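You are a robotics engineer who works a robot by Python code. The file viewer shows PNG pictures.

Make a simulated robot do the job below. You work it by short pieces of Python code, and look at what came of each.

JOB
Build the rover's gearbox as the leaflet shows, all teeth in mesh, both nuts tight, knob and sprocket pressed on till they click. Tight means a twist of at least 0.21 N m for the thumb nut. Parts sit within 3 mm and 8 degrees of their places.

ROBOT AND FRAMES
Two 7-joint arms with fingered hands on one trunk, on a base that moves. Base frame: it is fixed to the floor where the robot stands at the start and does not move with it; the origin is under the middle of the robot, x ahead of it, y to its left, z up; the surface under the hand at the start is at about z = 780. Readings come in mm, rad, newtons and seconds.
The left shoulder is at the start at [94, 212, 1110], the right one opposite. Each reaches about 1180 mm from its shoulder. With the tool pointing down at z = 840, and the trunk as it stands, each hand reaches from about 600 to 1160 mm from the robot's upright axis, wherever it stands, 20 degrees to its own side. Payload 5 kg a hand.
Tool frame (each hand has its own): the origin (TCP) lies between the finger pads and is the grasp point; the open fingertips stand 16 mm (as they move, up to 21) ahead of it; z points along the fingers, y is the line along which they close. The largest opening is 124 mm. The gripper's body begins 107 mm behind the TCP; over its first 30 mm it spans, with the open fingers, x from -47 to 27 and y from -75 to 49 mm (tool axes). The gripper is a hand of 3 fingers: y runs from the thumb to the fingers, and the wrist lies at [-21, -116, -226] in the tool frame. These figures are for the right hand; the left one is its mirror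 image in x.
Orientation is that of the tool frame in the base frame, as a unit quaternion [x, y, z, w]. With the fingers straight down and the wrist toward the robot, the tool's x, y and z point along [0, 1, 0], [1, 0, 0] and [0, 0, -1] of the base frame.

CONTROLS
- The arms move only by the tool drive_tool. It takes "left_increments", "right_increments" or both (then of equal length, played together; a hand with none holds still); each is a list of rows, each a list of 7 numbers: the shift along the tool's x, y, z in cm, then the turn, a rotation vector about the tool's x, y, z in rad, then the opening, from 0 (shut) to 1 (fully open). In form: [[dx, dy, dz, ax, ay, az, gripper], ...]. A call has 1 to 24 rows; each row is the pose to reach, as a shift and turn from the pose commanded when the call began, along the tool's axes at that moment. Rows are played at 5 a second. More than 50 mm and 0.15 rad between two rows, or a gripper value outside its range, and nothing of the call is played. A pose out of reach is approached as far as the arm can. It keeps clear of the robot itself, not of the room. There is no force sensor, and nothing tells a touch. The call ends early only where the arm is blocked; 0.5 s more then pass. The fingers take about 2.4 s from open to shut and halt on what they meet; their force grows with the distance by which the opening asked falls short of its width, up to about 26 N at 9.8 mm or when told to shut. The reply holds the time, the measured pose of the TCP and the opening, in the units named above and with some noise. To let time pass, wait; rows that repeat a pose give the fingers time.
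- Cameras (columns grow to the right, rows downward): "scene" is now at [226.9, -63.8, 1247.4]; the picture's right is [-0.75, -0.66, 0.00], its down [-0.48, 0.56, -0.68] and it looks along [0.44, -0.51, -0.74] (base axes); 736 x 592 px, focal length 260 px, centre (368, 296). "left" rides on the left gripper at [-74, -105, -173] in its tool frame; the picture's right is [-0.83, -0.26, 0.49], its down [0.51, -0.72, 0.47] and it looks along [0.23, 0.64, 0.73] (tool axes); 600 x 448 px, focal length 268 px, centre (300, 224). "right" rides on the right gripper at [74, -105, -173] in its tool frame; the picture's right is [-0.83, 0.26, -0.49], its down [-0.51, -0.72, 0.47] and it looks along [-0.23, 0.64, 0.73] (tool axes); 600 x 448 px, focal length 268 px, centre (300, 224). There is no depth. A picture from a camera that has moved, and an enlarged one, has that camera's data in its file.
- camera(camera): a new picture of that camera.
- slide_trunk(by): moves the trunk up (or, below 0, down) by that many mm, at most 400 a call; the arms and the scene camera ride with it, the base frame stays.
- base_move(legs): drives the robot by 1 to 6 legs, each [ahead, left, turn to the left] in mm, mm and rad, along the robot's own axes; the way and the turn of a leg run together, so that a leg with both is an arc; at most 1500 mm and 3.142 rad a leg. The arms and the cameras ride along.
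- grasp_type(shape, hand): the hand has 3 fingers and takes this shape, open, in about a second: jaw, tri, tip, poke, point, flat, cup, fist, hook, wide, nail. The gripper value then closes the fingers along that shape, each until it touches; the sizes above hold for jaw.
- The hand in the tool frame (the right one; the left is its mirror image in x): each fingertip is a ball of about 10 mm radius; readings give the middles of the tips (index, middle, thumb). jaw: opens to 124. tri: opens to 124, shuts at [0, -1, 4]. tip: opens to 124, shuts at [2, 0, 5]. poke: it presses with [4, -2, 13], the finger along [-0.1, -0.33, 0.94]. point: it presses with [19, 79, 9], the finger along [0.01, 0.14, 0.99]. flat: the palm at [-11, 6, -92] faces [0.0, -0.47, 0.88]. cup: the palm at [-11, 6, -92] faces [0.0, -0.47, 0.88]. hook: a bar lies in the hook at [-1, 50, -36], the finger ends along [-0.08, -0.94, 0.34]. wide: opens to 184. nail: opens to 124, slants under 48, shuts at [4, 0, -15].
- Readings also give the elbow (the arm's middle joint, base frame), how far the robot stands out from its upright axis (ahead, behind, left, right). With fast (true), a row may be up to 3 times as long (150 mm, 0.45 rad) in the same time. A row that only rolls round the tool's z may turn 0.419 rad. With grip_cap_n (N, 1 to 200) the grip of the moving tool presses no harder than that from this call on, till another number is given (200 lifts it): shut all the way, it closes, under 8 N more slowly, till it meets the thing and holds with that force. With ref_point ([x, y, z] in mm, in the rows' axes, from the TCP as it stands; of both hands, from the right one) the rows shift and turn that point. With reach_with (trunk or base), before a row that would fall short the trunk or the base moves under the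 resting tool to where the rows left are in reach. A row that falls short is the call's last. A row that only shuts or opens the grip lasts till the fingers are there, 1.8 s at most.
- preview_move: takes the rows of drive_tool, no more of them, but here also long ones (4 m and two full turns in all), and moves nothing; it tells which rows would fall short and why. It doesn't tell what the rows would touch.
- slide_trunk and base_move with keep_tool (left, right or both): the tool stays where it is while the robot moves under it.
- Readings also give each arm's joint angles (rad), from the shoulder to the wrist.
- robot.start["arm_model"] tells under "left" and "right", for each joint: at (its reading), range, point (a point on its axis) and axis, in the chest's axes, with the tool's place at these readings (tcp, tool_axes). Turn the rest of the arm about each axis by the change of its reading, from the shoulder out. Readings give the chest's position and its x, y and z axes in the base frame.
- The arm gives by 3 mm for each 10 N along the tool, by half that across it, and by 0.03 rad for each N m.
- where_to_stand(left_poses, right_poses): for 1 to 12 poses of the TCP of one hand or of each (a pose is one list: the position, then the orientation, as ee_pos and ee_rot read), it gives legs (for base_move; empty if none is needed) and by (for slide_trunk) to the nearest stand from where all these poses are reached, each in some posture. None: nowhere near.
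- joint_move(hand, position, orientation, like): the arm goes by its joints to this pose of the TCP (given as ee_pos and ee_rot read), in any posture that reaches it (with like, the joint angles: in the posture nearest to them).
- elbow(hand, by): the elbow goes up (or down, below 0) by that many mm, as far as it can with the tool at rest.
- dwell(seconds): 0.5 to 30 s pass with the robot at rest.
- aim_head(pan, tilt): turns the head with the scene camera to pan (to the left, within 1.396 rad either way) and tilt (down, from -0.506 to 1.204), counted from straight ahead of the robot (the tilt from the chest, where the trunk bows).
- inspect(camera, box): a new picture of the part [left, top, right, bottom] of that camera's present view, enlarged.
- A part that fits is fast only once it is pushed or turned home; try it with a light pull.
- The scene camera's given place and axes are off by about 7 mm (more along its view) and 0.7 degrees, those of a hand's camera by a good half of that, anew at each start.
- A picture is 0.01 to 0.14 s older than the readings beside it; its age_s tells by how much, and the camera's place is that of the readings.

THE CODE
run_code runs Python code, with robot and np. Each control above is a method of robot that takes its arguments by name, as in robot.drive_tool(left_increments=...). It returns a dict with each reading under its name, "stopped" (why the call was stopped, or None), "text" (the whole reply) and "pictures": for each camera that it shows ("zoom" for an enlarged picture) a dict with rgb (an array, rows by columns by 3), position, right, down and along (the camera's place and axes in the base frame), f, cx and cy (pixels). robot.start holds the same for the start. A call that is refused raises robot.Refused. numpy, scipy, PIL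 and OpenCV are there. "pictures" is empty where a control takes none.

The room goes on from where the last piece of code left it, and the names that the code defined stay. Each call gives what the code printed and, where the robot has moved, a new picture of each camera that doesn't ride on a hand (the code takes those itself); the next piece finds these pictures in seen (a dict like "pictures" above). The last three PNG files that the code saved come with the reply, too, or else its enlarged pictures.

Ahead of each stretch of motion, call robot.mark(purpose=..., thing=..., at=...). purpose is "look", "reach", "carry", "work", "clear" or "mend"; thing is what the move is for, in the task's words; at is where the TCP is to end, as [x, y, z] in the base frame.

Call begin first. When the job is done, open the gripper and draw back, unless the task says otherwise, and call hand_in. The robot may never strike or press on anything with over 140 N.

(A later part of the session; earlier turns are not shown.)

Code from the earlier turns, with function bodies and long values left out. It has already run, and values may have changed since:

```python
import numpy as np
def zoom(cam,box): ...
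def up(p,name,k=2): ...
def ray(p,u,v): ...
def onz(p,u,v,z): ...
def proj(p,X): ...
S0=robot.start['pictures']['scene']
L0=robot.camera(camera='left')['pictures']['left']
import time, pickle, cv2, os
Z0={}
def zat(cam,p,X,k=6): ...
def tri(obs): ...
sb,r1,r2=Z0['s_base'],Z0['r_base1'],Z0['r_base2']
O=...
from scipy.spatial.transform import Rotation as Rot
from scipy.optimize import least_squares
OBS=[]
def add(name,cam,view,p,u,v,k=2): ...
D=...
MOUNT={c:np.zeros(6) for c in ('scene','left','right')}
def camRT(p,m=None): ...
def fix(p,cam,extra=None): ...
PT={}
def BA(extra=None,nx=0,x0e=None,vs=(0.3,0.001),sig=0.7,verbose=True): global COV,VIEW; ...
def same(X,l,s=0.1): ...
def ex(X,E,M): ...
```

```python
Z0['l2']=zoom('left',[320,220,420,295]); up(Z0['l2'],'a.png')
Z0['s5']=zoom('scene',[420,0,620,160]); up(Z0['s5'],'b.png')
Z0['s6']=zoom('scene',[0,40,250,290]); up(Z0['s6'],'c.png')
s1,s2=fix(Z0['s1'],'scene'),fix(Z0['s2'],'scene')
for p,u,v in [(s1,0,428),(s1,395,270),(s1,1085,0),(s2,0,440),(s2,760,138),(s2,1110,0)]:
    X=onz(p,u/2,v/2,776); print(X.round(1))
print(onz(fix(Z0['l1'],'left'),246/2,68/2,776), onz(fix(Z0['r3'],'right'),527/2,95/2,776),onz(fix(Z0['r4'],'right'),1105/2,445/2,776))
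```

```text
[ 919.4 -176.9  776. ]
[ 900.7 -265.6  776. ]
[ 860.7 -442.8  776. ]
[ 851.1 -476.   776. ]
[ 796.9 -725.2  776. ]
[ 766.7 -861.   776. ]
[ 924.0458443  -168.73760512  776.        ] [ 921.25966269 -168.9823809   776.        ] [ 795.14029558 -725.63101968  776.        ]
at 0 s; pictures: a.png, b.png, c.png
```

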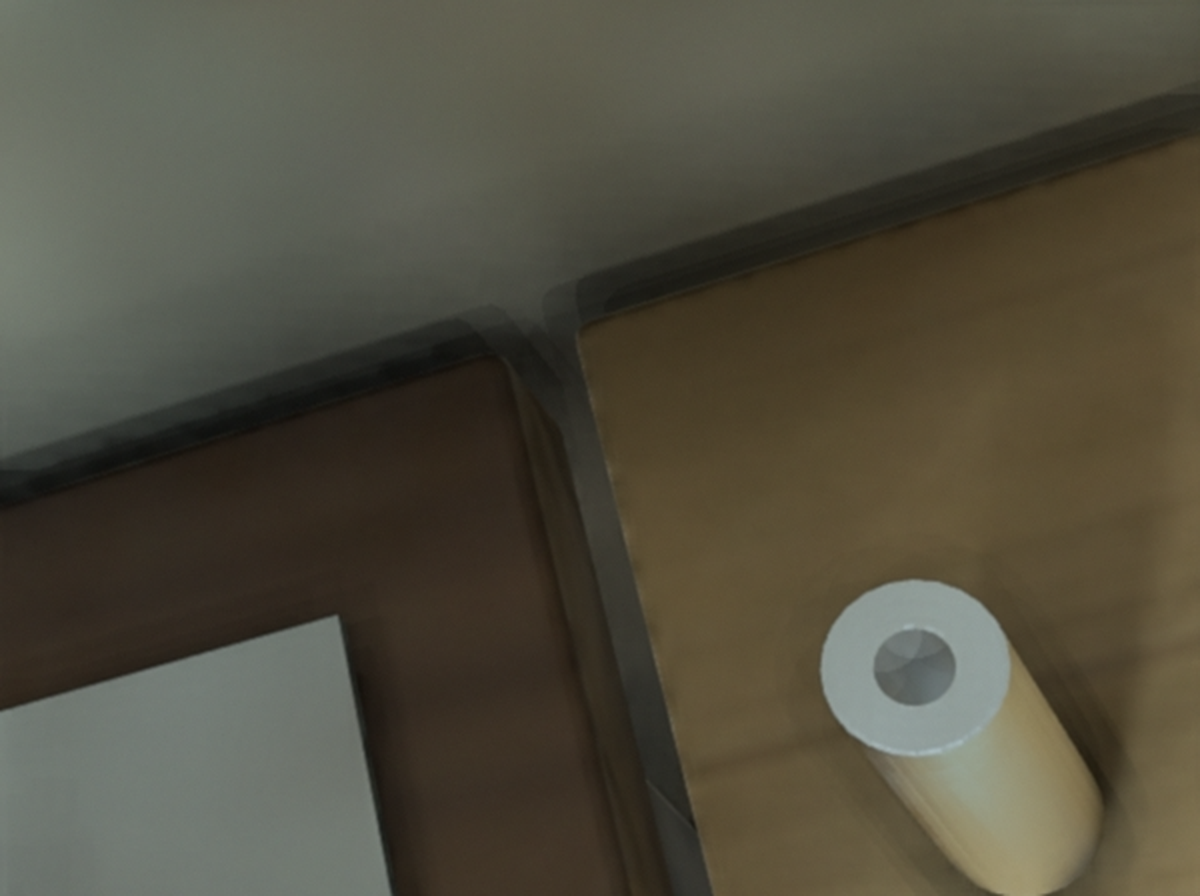

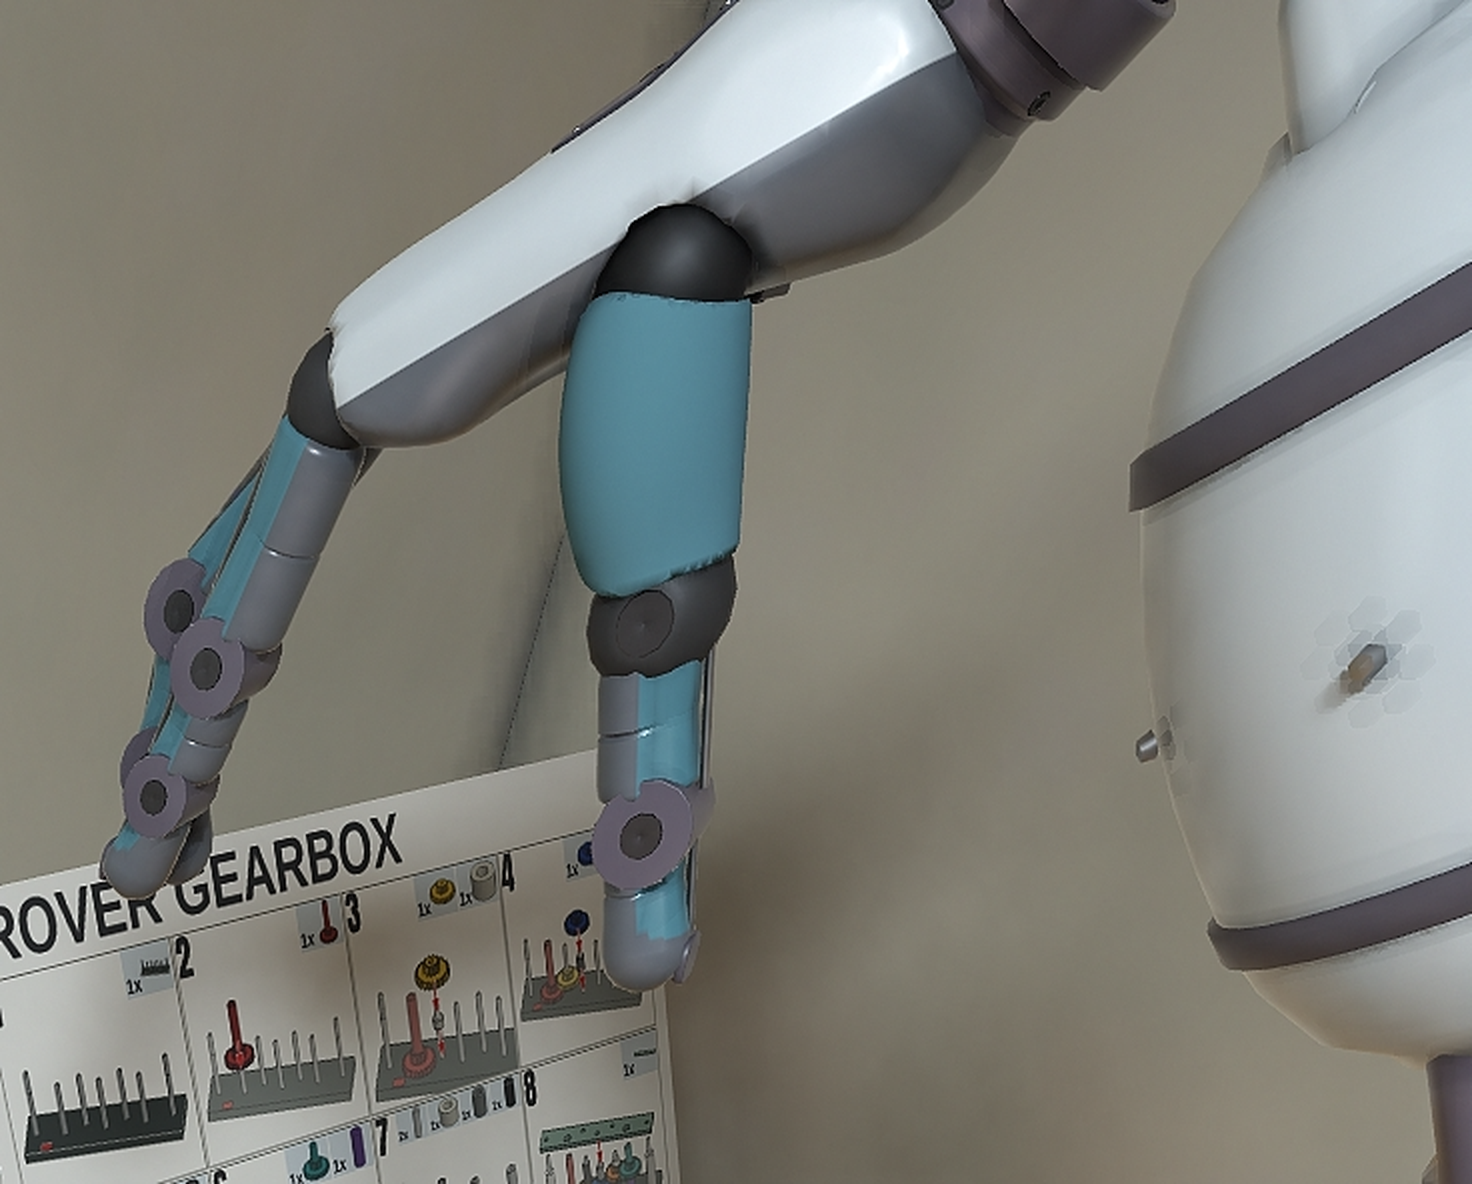

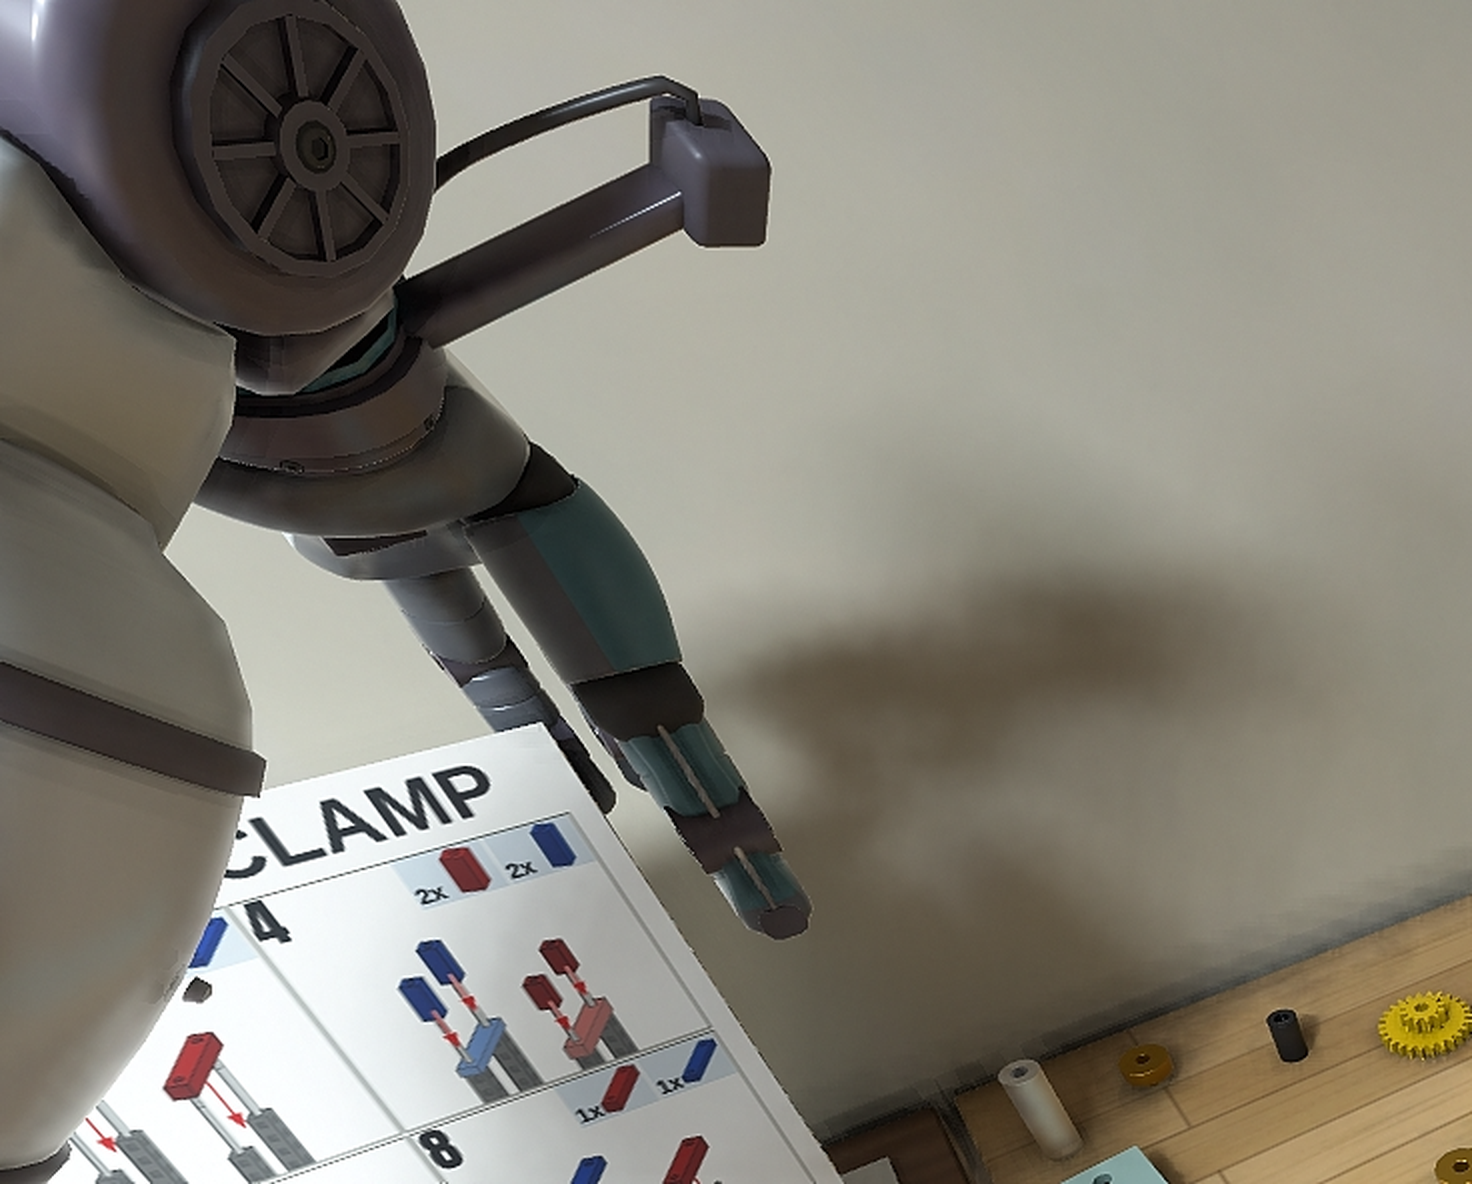

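```python
AM=robot.start['arm_model']
def rotm(a,t):
    K=np.array([[0,-a[2],a[1]],[a[2],0,-a[0]],[-a[1],a[0],0]]); return np.eye(3)+np.sin(t)*K+(1-np.cos(t))*K@K
ARM={}
for h in AM:
    m=AM[h]; ax=np.array(m['axis']); ax/=np.linalg.norm(ax,axis=1)[:,None]
    ARM[h]=dict(at=np.array(m['at']),lo=np.array(m['range'])[:,0],hi=np.array(m['range'])[:,1],pt=np.array(m['point']),ax=ax,tcp=np.array(m['tcp']),R=np.array(m['tool_axes']).T)
def fk(h,q,full=False):
    m=ARM[h]; R=np.eye(3); t=np.zeros(3); P=[];A=[]
    for i in range(7):
        P.append(R@m['pt'][i]+t); A.append(R@m['ax'][i])
        Ri=rotm(m['ax'][i],q[i]-m['at'][i]); t=R@(m['pt'][i]-Ri@m['pt'][i])+t; R=R@Ri
    p=R@m['tcp']+t; Rt=R@m['R']
    return (p,Rt,np.array(P),np.array(A)) if full else (p,Rt)
def chest(r): return np.array(r['chest position']),np.array(r['chest axes']).T
cp,cR=chest(robot.start)
for h in ('left','right'):
    p,R=fk(h,ARM[h]['at']); print(cR@p+cp,(cR@R).round(3))
def ik(h,p,R,q0,it=60,marg=0.05,w=0.0):
    m=ARM[h]; q=np.array(q0,float); lo,hi=m['lo']+marg,m['hi']-marg
    for _ in range(it):
        pp,RR,P,A=fk(h,q,True)
        e=np.r_[(p-pp)/300,Rot.from_matrix(R@RR.T).as_rotvec()]
        if np.linalg.norm(e)<1e-3: return q,True
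        J=np.vstack([np.cross(A,pp-P).T/300,A.T])
        fr=np.ones(7)
        for k in range(3):
            Jf=J*fr; dq=Jf.T@np.linalg.solve(Jf@Jf.T+1e-3*np.eye(6),e)
            bad=((q<=lo+1e-6)&(dq<0))|((q>=hi-1e-6)&(dq>0))
            if not (bad&(fr>0)).any(): break
            fr[bad]=0
        s=np.abs(dq).max(); q=np.clip(q+dq*min(1,0.3/max(s,1e-9)),lo,hi)
    return q,False
RD=np.array([[0,1,0],[1,0,0],[0,0,-1.]]).T
def Rz(a): return Rot.from_rotvec([0,0,a]).as_matrix()
def Rdown(yaw): return Rz(yaw)@RD
def rollrange(h,X,cp,cR,y0=0):
    q,ok=ik(h,cR.T@(X-cp),cR.T@Rdown(y0),ARM[h]['at'],150)
    if not ok: return None
    out=[]
    for s in (-1,1):
        qq=q.copy(); y=y0
        while abs(y)<5:
            q2,ok=ik(h,cR.T@(X-cp),cR.T@Rdown(y+s*0.1),qq)
            if not ok: break
            qq=q2; y+=s*0.1
        out.append(round(np.degrees(y)))
    return out
cp0=cp-np.array([1.1,3.8,0])
t0=time.time()
for z in (800,870):
  print('z',z)
  for x in (450,550,650,750,850,950,1050):
    print(x,[(y,rollrange('right',np.array([x,y,z]),cp0,cR,0.3)) for y in (300,100,-100,-300,-500)])
print(time.time()-t0)
```

```text
[ 793.10614 -127.8     1017.50098] [[ 0.  1. -0.]
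 [ 1.  0.  0.]
 [ 0. -0. -1.]]
[ 467.18444 -671.2     1104.78588] [[ 0.  1. -0.]
 [ 1.  0.  0.]
 [ 0. -0. -1.]]
z 800
450 [(300, None), (100, None), (-100, None), (-300, None), (-500, [-11, 212])]
550 [(300, None), (100, None), (-100, None), (-300, [11, 235]), (-500, [-126, 206])]
650 [(300, None), (100, None), (-100, [-46, 160]), (-300, [-103, 223]), (-500, [-132, 195])]
750 [(300, None), (100, None), (-100, [-34, 126]), (-300, [-120, 206]), (-500, [-149, 183])]
850 [(300, None), (100, None), (-100, [-11, 86]), (-300, [-92, 120]), (-500, [-143, 115])]
950 [(300, None), (100, None), (-100, None), (-300, [-52, 69]), (-500, [-92, 57])]
1050 [(300, None), (100, None), (-100, None), (-300, None), (-500, None)]
z 870
450 [(300, None), (100, None), (-100, None), (-300, None), (-500, [-6, 172])]
550 [(300, None), (100, None), (-100, None), (-300, [17, 235]), (-500, [-126, 201])]
650 [(300, None), (100, None), (-100, [-46, 160]), (-300, [-109, 223]), (-500, [-149, 195])]
750 [(300, None), (100, None), (-100, [-34, 126]), (-300, [-120, 206]), (-500, [-155, 178])]
850 [(300, None), (100, None), (-100, [-11, 86]), (-300, [-92, 126]), (-500, [-138, 120])]
950 [(300, None), (100, None), (-100, None), (-300, [-52, 74]), (-500, [-92, 63])]
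1050 [(300, None), (100, None), (-100, None), (-300, None), (-500, None)]
16.205060243606567
at 0 s; pictures: none, as the robot has not moved
```

```python
TH=-0.2195; NN=np.array([np.cos(TH),np.sin(TH),0]); TT=np.array([-np.sin(TH),np.cos(TH),0])
def nt(X): return np.array([X@NN,X@TT,X[2]]).round(1)
s5=fix(Z0['s5'],'scene')
for u,v in [(563,538),(498,768),(712,5)]:
    o,d=ray(s5,u/2,v/2); print([ (k,nt(o+d*(935.8+k-o@NN)/(d@NN))) for k in (0,20,40,60)])
S0f=fix(S0,'scene')
for u,v in [(616,222),(515,185),(301,476)]: print(nt(onz(S0f,u,v,776)))
Z0['s7']=zoom('scene',[500,150,640,262]); up(Z0['s7'],'a.png')
Z0['s8']=zoom('scene',[230,330,560,592]); up(Z0['s8'],'b.png')
Z0['r7']=zoom('right',[400,0,600,260]); 
for k in PT: print(k,nt(PT[k]),end='; ')
```

```text
[(0, array([  935.8, -1117.1,  1095.7])), (20, array([  955.8, -1148.7,  1091.1])), (40, array([  975.8, -1180.3,  1086.5])), (60, array([  995.8, -1211.9,  1082. ]))]
[(0, array([  935.8, -1115. ,  1003.6])), (20, array([  955.8, -1146.6,   996.4])), (40, array([  975.8, -1178.1,   989.2])), (60, array([  995.8, -1209.6,   982. ]))]
[(0, array([  935.8, -1119.8,  1267.9])), (20, array([  955.8, -1151.5,  1268.3])), (40, array([  975.8, -1183.1,  1268.6])), (60, array([  995.8, -1214.8,  1269. ]))]
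[  351.8 -1117.3   776. ]
[  707.1 -1099.4   776. ]
[352.2  34.2 776. ]
A1 [ 487.4 -431.4  854.9]; A2 [ 501.7 -467.4  854.9]; A3 [ 487.  -503.5  854.9]; A4 [ 501.6 -539.8  854.8]; A5 [ 486.9 -575.8  854.8]; S1 [ 494.7 -381.2  871.1]; S2 [ 494.5 -626.1  871.1]; black1 [ 851.8 -135.7  803.1]; black2 [ 589.6 -645.1  803.1]; blue [ 421.3 -228.5  794.6]; cFL [ 539.4 -364.1  789. ]; cFR [ 538.6 -643.9  789.1]; cNL [ 450.1 -363.8  788.7]; cNR [ 449.5 -643.5  789. ]; grey1 [ 676.2 -344.1  794.3]; grey2 [ 888.1 -531.7  794.3]; h1 [794.5 -10.4 794.1]; h2 [744.8 -22.4 794.1]; h3 [707.7 -11.4 794.1]; h4 [673.1 -29.5 794.1]; h5 [635.7 -18.2 794.1]; h6 [601.  -36.3 794.1]; h7 [550.3 -33.8 794.1]; knob [ 621.9 -577.   792.7]; leafc [ 689.8 -613.   775.8]; m1 [ 468.5 -409.2  790.1]; m2 [ 468.5 -391.2  790.2]; m3 [ 452.4 -391.1  790.1]; m4 [ 452.5 -409.2  790.2]; nut1 [ 693.4 -165.3  790.4]; nut2 [882.9 -60.5 790.4]; orange [ 759.1 -528.3  794.6]; pc1 [805.1  14.8 794.1]; pc2 [809.8 -33.2 794.1]; pc3 [539.5 -59.4 794.1]; pc4 [534.3 -11.9 794.1]; post1 [ 882.6 -337.1  832.4]; post2 [854.   -1.3 832.3]; purple [ 691.1 -411.4  812.2]; red [ 469.9 -125.2  854.5]; sprocket [ 699.1 -279.4  793.5]; teal [ 785.8 -393.5  818.5]; w1 [ 537.3 -313.7  784.8]; w2 [ 446.4 -683.3  784.8]; yellow [ 821.8 -208.7  794.6];
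at 0 s; pictures: a.png, b.png
```

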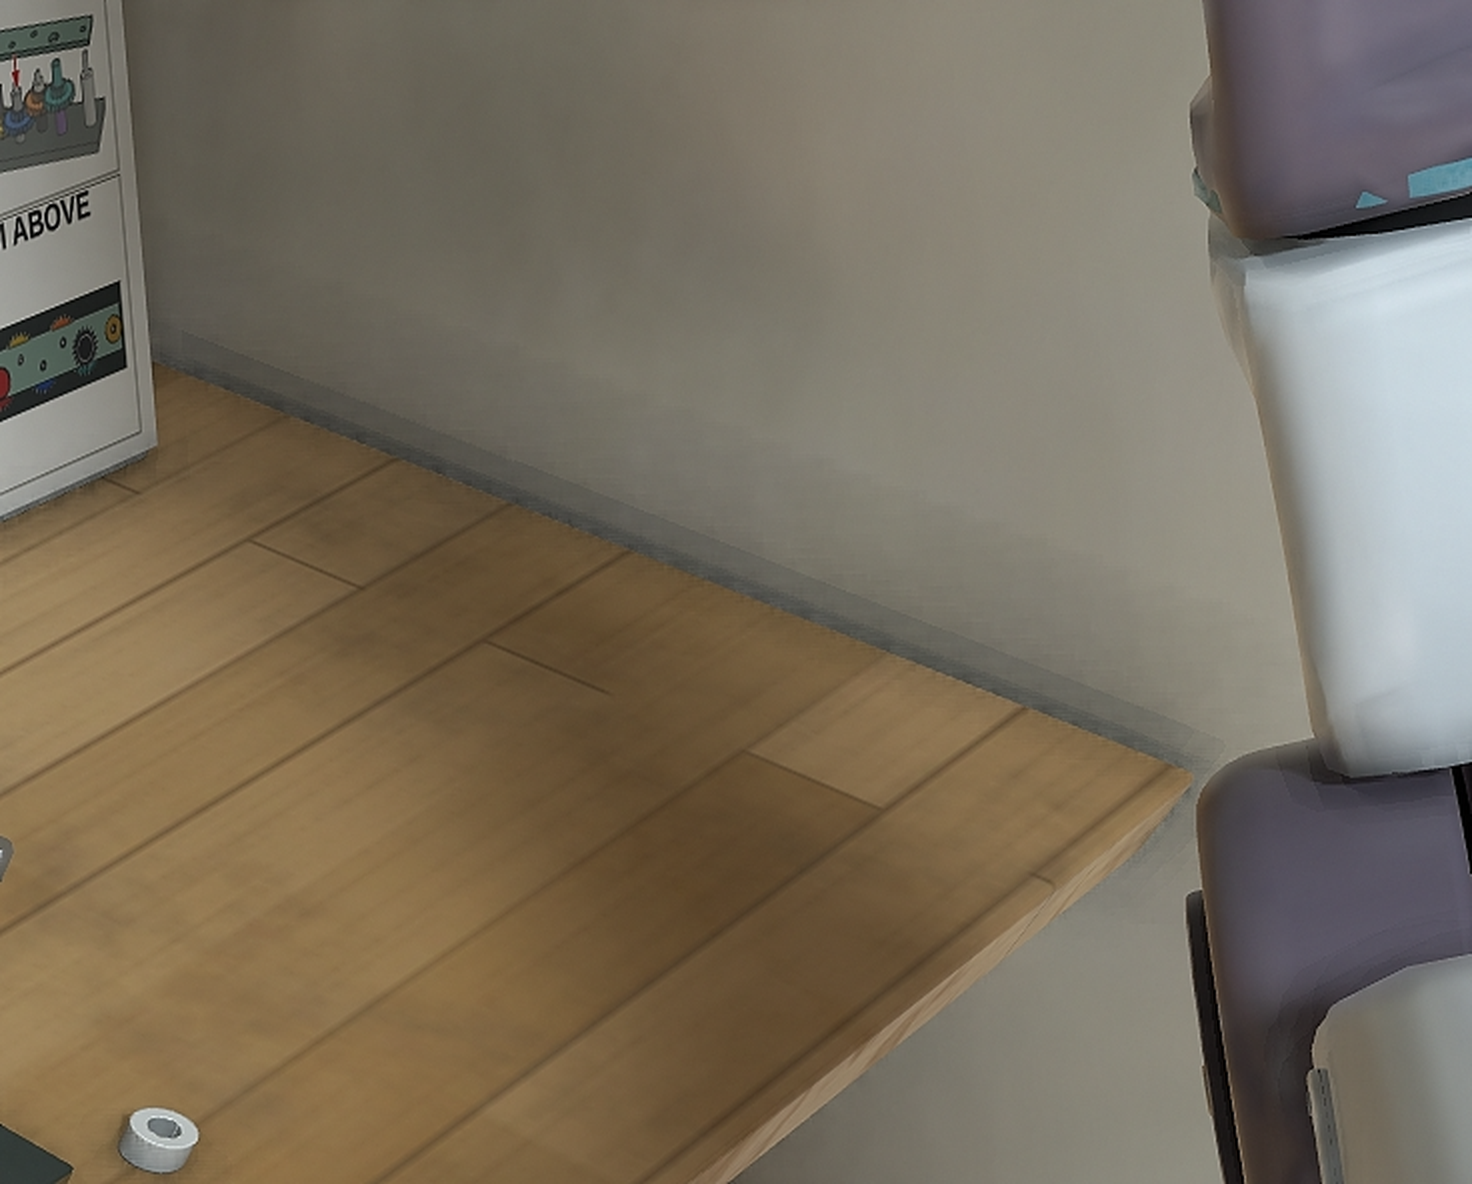

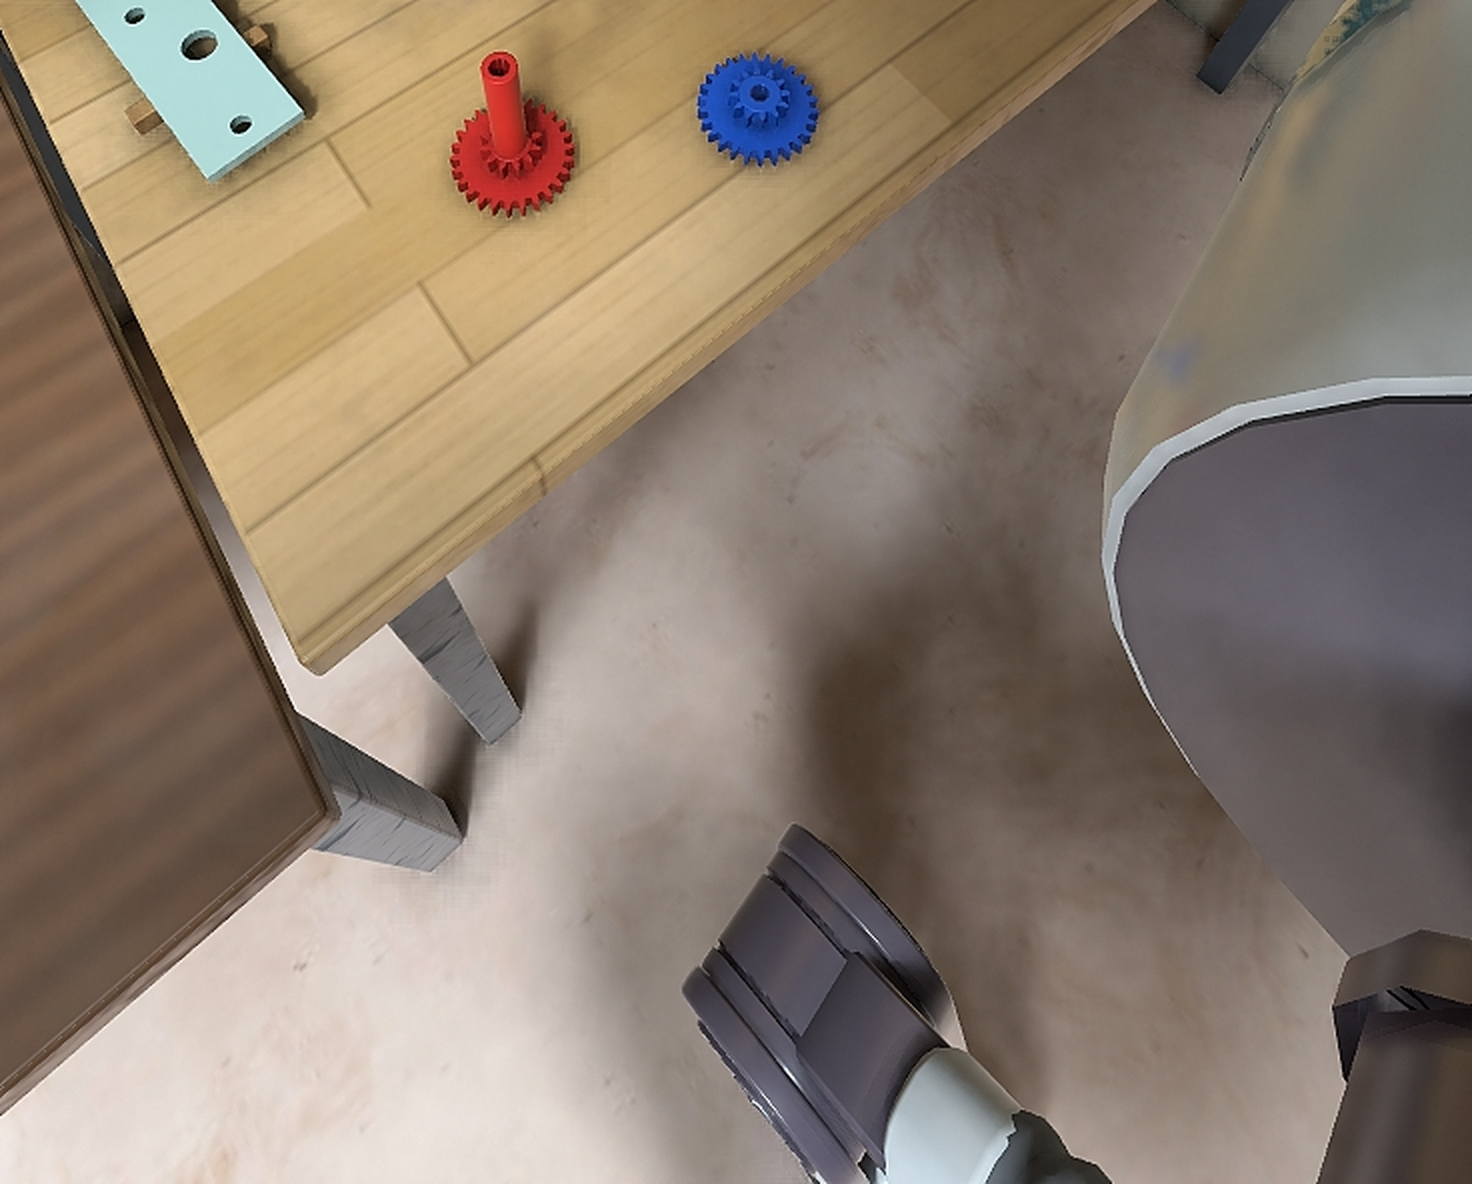

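```python
Z0['s9']=zoom('scene',[460,300,582,398]); up(Z0['s9'],'a.png')
s8=fix(Z0['s8'],'scene')
for u,v in [(1168,3),(1280,90),(1220,93),(493,743),(432,870)]: print(nt(onz(s8,u/2,v/2,0)))
print(nt(onz(s8,340/2,810/2,776)))
l0=fix(L0,'left'); 
print('clamp leaflet top corner',[nt(x) for x in [tri([(fix(Z0['s6'],'scene'),541/2,723/2),(l0,493/2,428/2)])[0]]], 'foot',nt(onz(l0,746/2,826/2,776)),nt(onz(l0,697/2,545/2,776)))
# reach table for the right hand relative to the shoulder
def yawset(h,X,cp,cR):
    sh=cR@ARM[h]['pt'][1]+cp; b=np.arctan2(X[1]-sh[1],X[0]-sh[0])
    for y0 in (b,b+1.2,b-1.2,b+2):
        r=rollrange(h,X,cp,cR,y0)
        if r: return r
def stand(n,t,hd):
    o=NN*n+TT*t; R=Rz(hd); return o+R@cp0,R@cR
names=['red','blue','w1','yellow','grey1','black2','orange','teal','post1','post2','black1','grey2','w2','h4','nut2','S1','S2']
for n,t,hd in [(-130,-80,-0.1),(-60,-80,-0.1),(-130,0,-0.1)]:
    c,R=stand(n,t,hd); print((n,t,hd),[(k,yawset('right',np.r_[PT[k][:2],max(PT[k][2],800)],c,R)) for k in names])
```

```text
[  515.9 -1114.      0. ]
[  353.5 -1111.5     0. ]
[  395.6 -1049.4     0. ]
[396.9  14.3   0. ]
[357.1  99.5   0. ]
[313.2  46.  776. ]
clamp leaflet top corner [array([ 860.4,   78.5, 1042.1])] foot [709.4  82.  776. ] [902.9  78.6 776. ]
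(-130, -80, -0.1) [('red', [-57, 183]), ('blue', [35, 247]), ('w1', [-107, 219]), ('yellow', [-48, 73]), ('grey1', [-132, 194]), ('black2', [-164, 163]), ('orange', [-168, 113]), ('teal', [-124, 106]), ('post1', [-68, 53]), ('post2', None), ('black1', None), ('grey2', [-97, 35]), ('w2', [-203, 170]), ('h4', [-4, 76]), ('nut2', None), ('S1', [-121, 211]), ('S2', [-121, 177])]
(-60, -80, -0.1) [('red', [49, 255]), ('blue', [70, 260]), ('w1', [-11, 230]), ('yellow', [-70, 102]), ('grey1', [-121, 291]), ('black2', [-156, 171]), ('orange', [-169, 169]), ('teal', [-147, 179]), ('post1', [-97, 93]), ('post2', None), ('black1', [-31, 72]), ('grey2', [-132, 68]), ('w2', [-133, 148]), ('h4', [-13, 102]), ('nut2', None), ('S1', [15, 221]), ('S2', [-102, 178])]
(-130, 0, -0.1) [('red', [2, 237]), ('blue', [24, 236]), ('w1', [-116, 211]), ('yellow', [-76, 79]), ('grey1', [-144, 182]), ('black2', [-181, 152]), ('orange', [-167, 85]), ('teal', [-141, 100]), ('post1', [-84, 53]), ('post2', None), ('black1', [-37, 55]), ('grey2', [-96, 19]), ('w2', [-208, 159]), ('h4', [-44, 111]), ('nut2', None), ('S1', [-135, 203]), ('S2', [-201, 148])]
at 0 s; pictures: a.png
```

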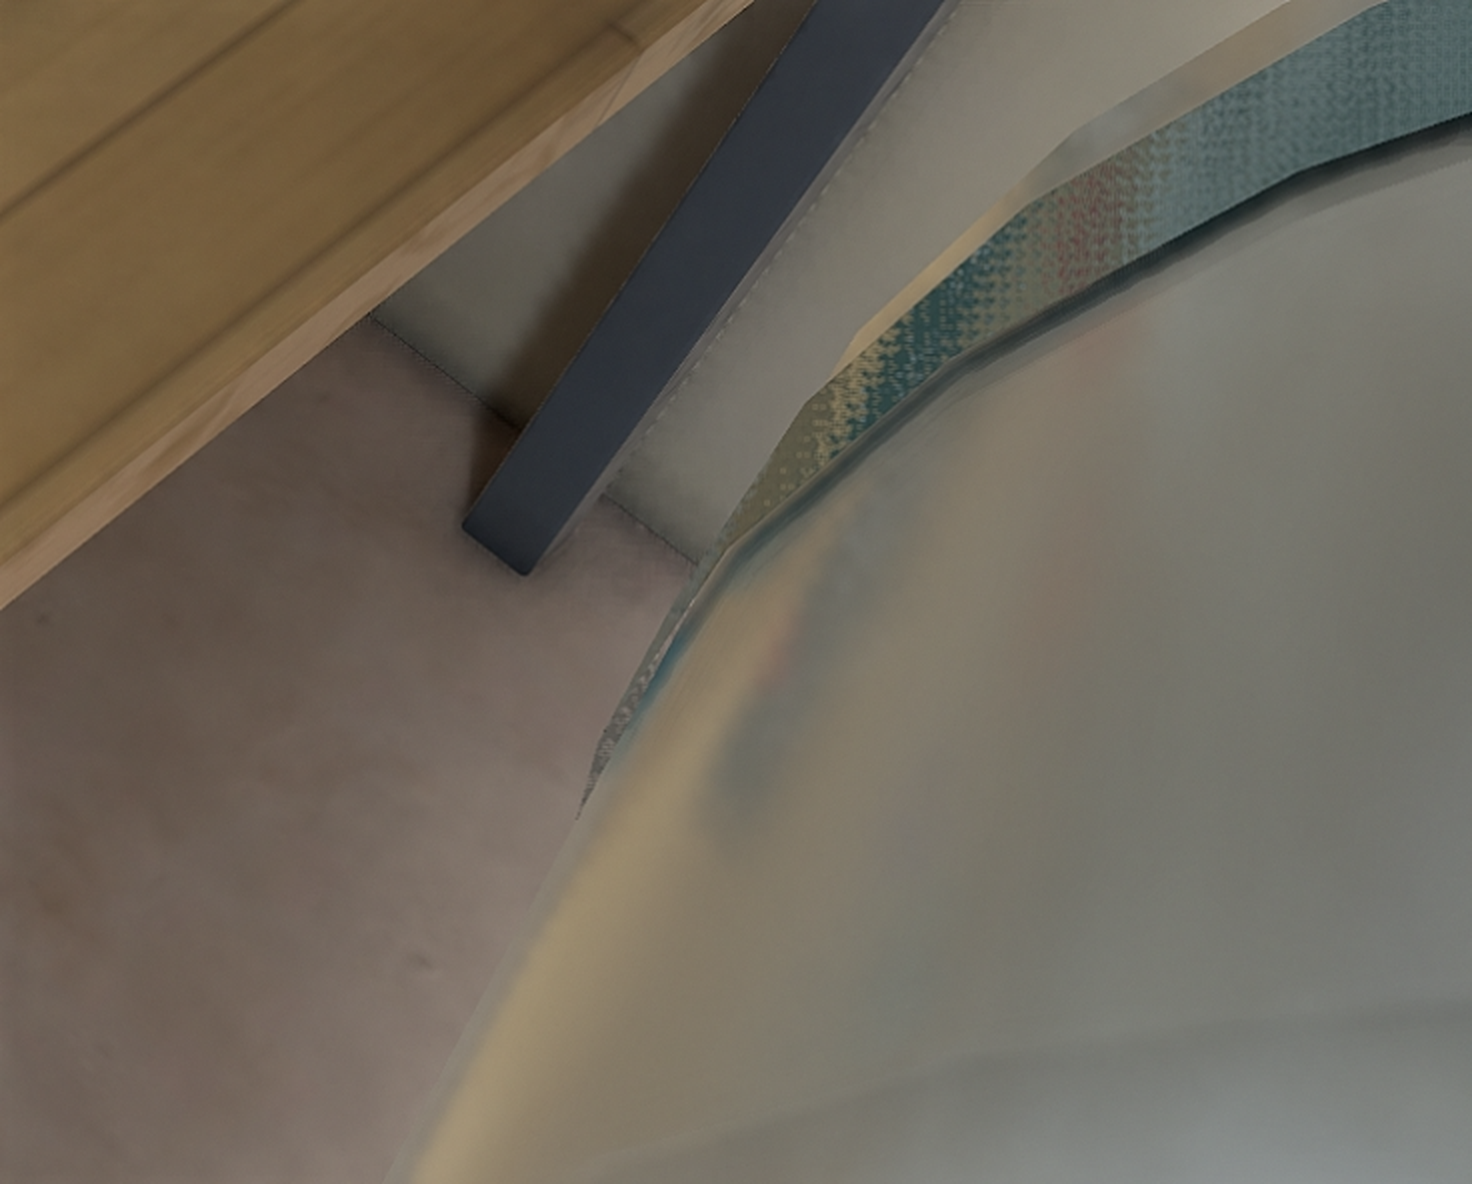

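```python
def quat(R): return Rot.from_matrix(R).as_quat()
def pose(k,z,yaw,tilt=0): 
    R=Rdown(np.radians(yaw))@Rot.from_rotvec([0,np.radians(tilt),0]).as_matrix()
    return np.r_[PT[k][:2],z],R
key=[pose('red',840,30),pose('blue',800,40),pose('yellow',800,0),pose('grey2',795,-70),pose('post1',820,-70),pose('post2',820,0),pose('nut2',795,-40),pose('h4',800,83),pose('S1',880,-12),pose('S2',880,-12),pose('A1',900,-12),pose('w2',790,-20)]
r=robot.where_to_stand(right_poses=[[*map(float,p),*map(float,quat(R))] for p,R in key]); print(r['text'])
for sub in (key[:3]+key[8:], key[3:]):
    r=robot.where_to_stand(right_poses=[[*map(float,p),*map(float,quat(R))] for p,R in sub]); print(r['text'])
seeds=[ARM['right']['at'],np.array([1.5,0.3,0.9,1.2,-0.6,-1.8,-1.0]),np.array([1.2,0.6,0.6,1.2,2.0,-1.6,0.3]),np.array([1.8,0.1,1.5,0.8,1.0,-1.5,0.0])]
def feas(p,R,c,Rc,h='right'):
    for s in seeds:
        q,ok=ik(h,Rc.T@(p-c),Rc.T@R,s,50)
        if ok: return q
t0=time.time()
for n in (-130,-80):
  for t in (0,80,160):
    for hd in (-0.15,0.05,0.25):
        c,R=stand(n,t,hd); print((n,t,hd),''.join('+' if feas(p,Rr,c,R) is not None else '.' for p,Rr in key))
print(time.time()-t0)
```

```text
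legs: [[0.0, 0.0, 0.262]]
by: 200.0
legs: []
by: 200.0
legs: []
by: -200.0
(-130, 0, -0.15) ++++++++++++
(-130, 0, 0.05) ++++++++++++
(-130, 0, 0.25) .+++++++++++
(-130, 80, -0.15) ++++++++++++
(-130, 80, 0.05) ++++++++++++
(-130, 80, 0.25) ++++++++++++
(-130, 160, -0.15) +++.++++++++
(-130, 160, 0.05) ++++++++++++
(-130, 160, 0.25) ++++++++++++
(-80, 0, -0.15) ..++++++++++
(-80, 0, 0.05) ..++++++++++
(-80, 0, 0.25) ..++++++++++
(-80, 80, -0.15) ++++++++++++
(-80, 80, 0.05) .+++++++++++
(-80, 80, 0.25) .+++++++++++
(-80, 160, -0.15) ++++++++++++
(-80, 160, 0.05) ++++++++++++
(-80, 160, 0.25) ++++++++++++
3.787627935409546
at 0 s; pictures: scene
```

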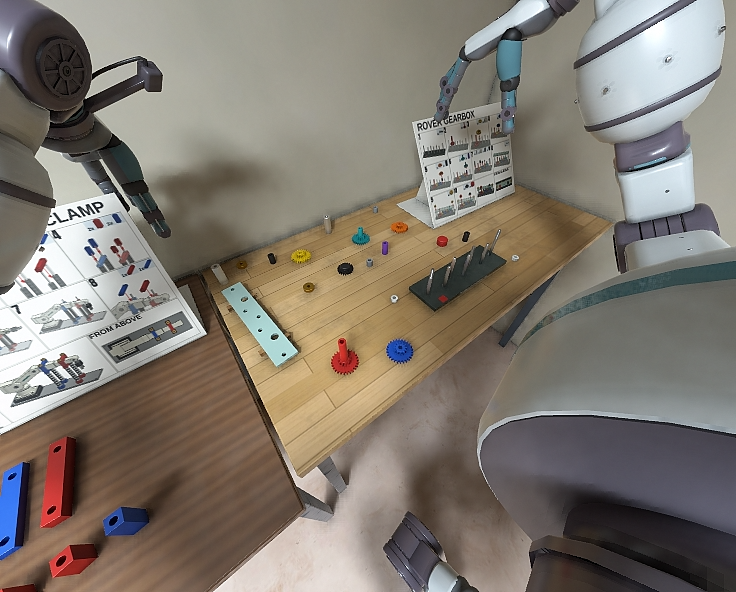

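```python
robot.mark(purpose='reach',thing='red gear',at=[431,-224,845])
r=robot.slide_trunk(by=160); print(r['text']); LAST=r
```

```text
time_s: 2.5
left_ee_pos: [795.2, -127.1, 1176.7]
left_ee_rot: [0.708, 0.706, 0.001, 0.001]
left_opening: 123.5
left_shape: jaw
left_fingertips: [[-9.6, 71.2, 4.0], [16.1, 72.3, 5.0], [-0.4, -71.7, 2.2]]
left_joint angles: [1.585, -0.031, -0.684, 1.569, 0.314, -1.972, 0.754]
left_elbow: [516.1, 171.7, 1101.6]
right_ee_pos: [467.9, -671.0, 1263.3]
right_ee_rot: [0.707, 0.707, 0.001, 0.001]
right_opening: 123.6
right_shape: jaw
right_fingertips: [[8.9, 70.7, 3.4], [-16.1, 72.5, 5.3], [-0.2, -73.0, 2.6]]
right_joint angles: [0.501, 1.208, 0.873, 1.88, 1.351, -1.902, 0.028]
right_elbow: [97.7, -669.9, 1127.5]
trunk travel left (down, up): [-460.0, 103.0]
robot x, y, heading: [1.1, 3.8, -0.001]
stands out: [890.0, 260.0, 288.0, 772.0]
chest position: [47.4, -0.0, 1276.0]
chest axes: [[0.9085, 0.0002, -0.4178], [-0.0001, 1.0, 0.0003], [0.4178, -0.0002, 0.9085]]
head pan, tilt: [-0.853, 0.829]
at 2 s; pictures: scene
```

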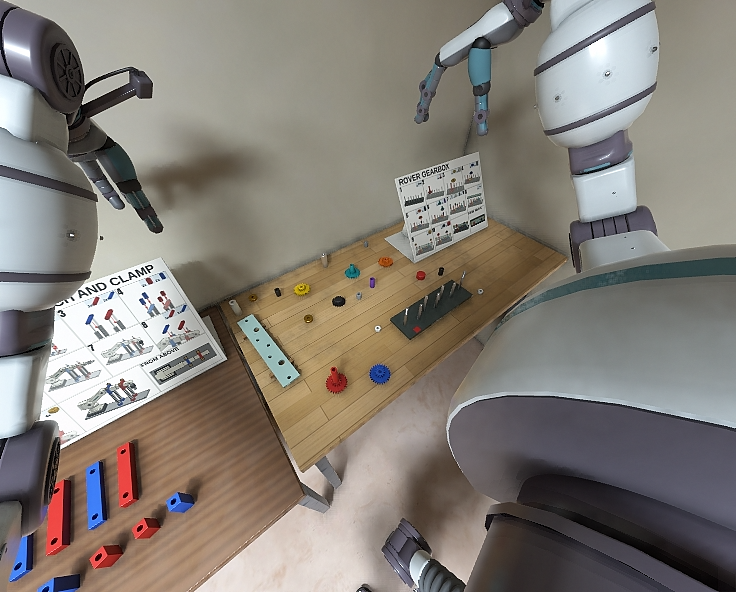

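```python
p=zoom('scene',[435,150,495,200]); up(p,'a.png')
p=zoom('scene',[430,178,492,232]); up(p,'b.png')
cp,cR=chest(LAST); cp0=cp-np.array([1.1,3.8,0])
key=[pose('red',840,10),pose('blue',800,10),pose('yellow',800,0),pose('grey2',795,-70),pose('post1',820,-70),pose('post2',820,0),pose('nut2',795,-60),pose('h4',800,83),pose('S1',880,-12),pose('S2',880,-12),pose('A1',900,-12),pose('w2',790,-20)]
for n in (-130,-80,-30):
  for t in (0,80,160):
    for hd in (-0.15,0.05,0.25):
        c,R=stand(n,t,hd); print((n,t,hd),''.join('+' if feas(p,Rr,c,R) is not None else '.' for p,Rr in key),end='   ')
    print()
for n,t,hd in [(-90,80,0.0),(-60,80,0.1)]:
    c,R=stand(n,t,hd); print((n,t,hd),[(k,yawset('right',np.r_[PT[k][:2],max(PT[k][2],800)],c,R)) for k in names])
for i in range(4):
    p=robot.camera(camera='right')['pictures']['right']; print(p['position'],p['along'],p['age_s'])
```

```text
(-130, 0, -0.15) +++.++++++++   (-130, 0, 0.05) ++++++++++++   (-130, 0, 0.25) ++++++++++++   
(-130, 80, -0.15) +++.++++++++   (-130, 80, 0.05) ++++++++++++   (-130, 80, 0.25) ++++++++++++   
(-130, 160, -0.15) +++.++++++++   (-130, 160, 0.05) +++.++++++++   (-130, 160, 0.25) +++.++++++++   
(-80, 0, -0.15) ++++++++++++   (-80, 0, 0.05) ++++++++++++   (-80, 0, 0.25) ..++++++++++   
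(-80, 80, -0.15) ++++++++++++   (-80, 80, 0.05) ++++++++++++   (-80, 80, 0.25) .+++++++++++   
(-80, 160, -0.15) +++.++++++++   (-80, 160, 0.05) ++++++++++++   (-80, 160, 0.25) ++++++++++++   
(-30, 0, -0.15) +.++++++++++   (-30, 0, 0.05) ..++++++++++   (-30, 0, 0.25) ..++++++++++   
(-30, 80, -0.15) ++++++++++++   (-30, 80, 0.05) .+++++++++++   (-30, 80, 0.25) .+++++++++++   
(-30, 160, -0.15) ++++++++++++   (-30, 160, 0.05) ++++++++++++   (-30, 160, 0.25) .+++++++++++   
(-90, 80, 0.0) [('red', [-100, 238]), ('blue', [-126, 235]), ('w1', [-257, 196]), ('yellow', [-157, 101]), ('grey1', [-232, 175]), ('black2', [-227, 99]), ('orange', [-156, 56]), ('teal', [-170, 82]), ('post1', [-124, 48]), ('post2', [-125, 98]), ('black1', [-140, 89]), ('grey2', [-95, -4]), ('w2', [-260, 135]), ('h4', [-114, 207]), ('nut2', [-118, 77]), ('S1', [-271, 193]), ('S2', [-260, 147])]
(-60, 80, 0.1) [('red', [19, 248]), ('blue', [-3, 237]), ('w1', [-266, 204]), ('yellow', [-204, 169]), ('grey1', [-240, 178]), ('black2', [-242, 130]), ('orange', [-182, 70]), ('teal', [-212, 149]), ('post1', [-149, 69]), ('post2', [-166, 138]), ('black1', [-175, 128]), ('grey2', [-120, 17]), ('w2', [-270, 137]), ('h4', [-114, 218]), ('nut2', [-141, 105]), ('S1', [-275, 195]), ('S2', [-270, 149])]
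[ 364.7 -599.4 1435.6] [ 0.6455 -0.2302 -0.7283] 0.043
[ 364.7 -599.4 1435.6] [ 0.6455 -0.2302 -0.7283] 0.043
[ 364.7 -599.4 1435.6] [ 0.6455 -0.2302 -0.7283] 0.043
[ 364.7 -599.4 1435.6] [ 0.6455 -0.2302 -0.7283] 0.043
at 2 s; pictures: a.png, b.png
```

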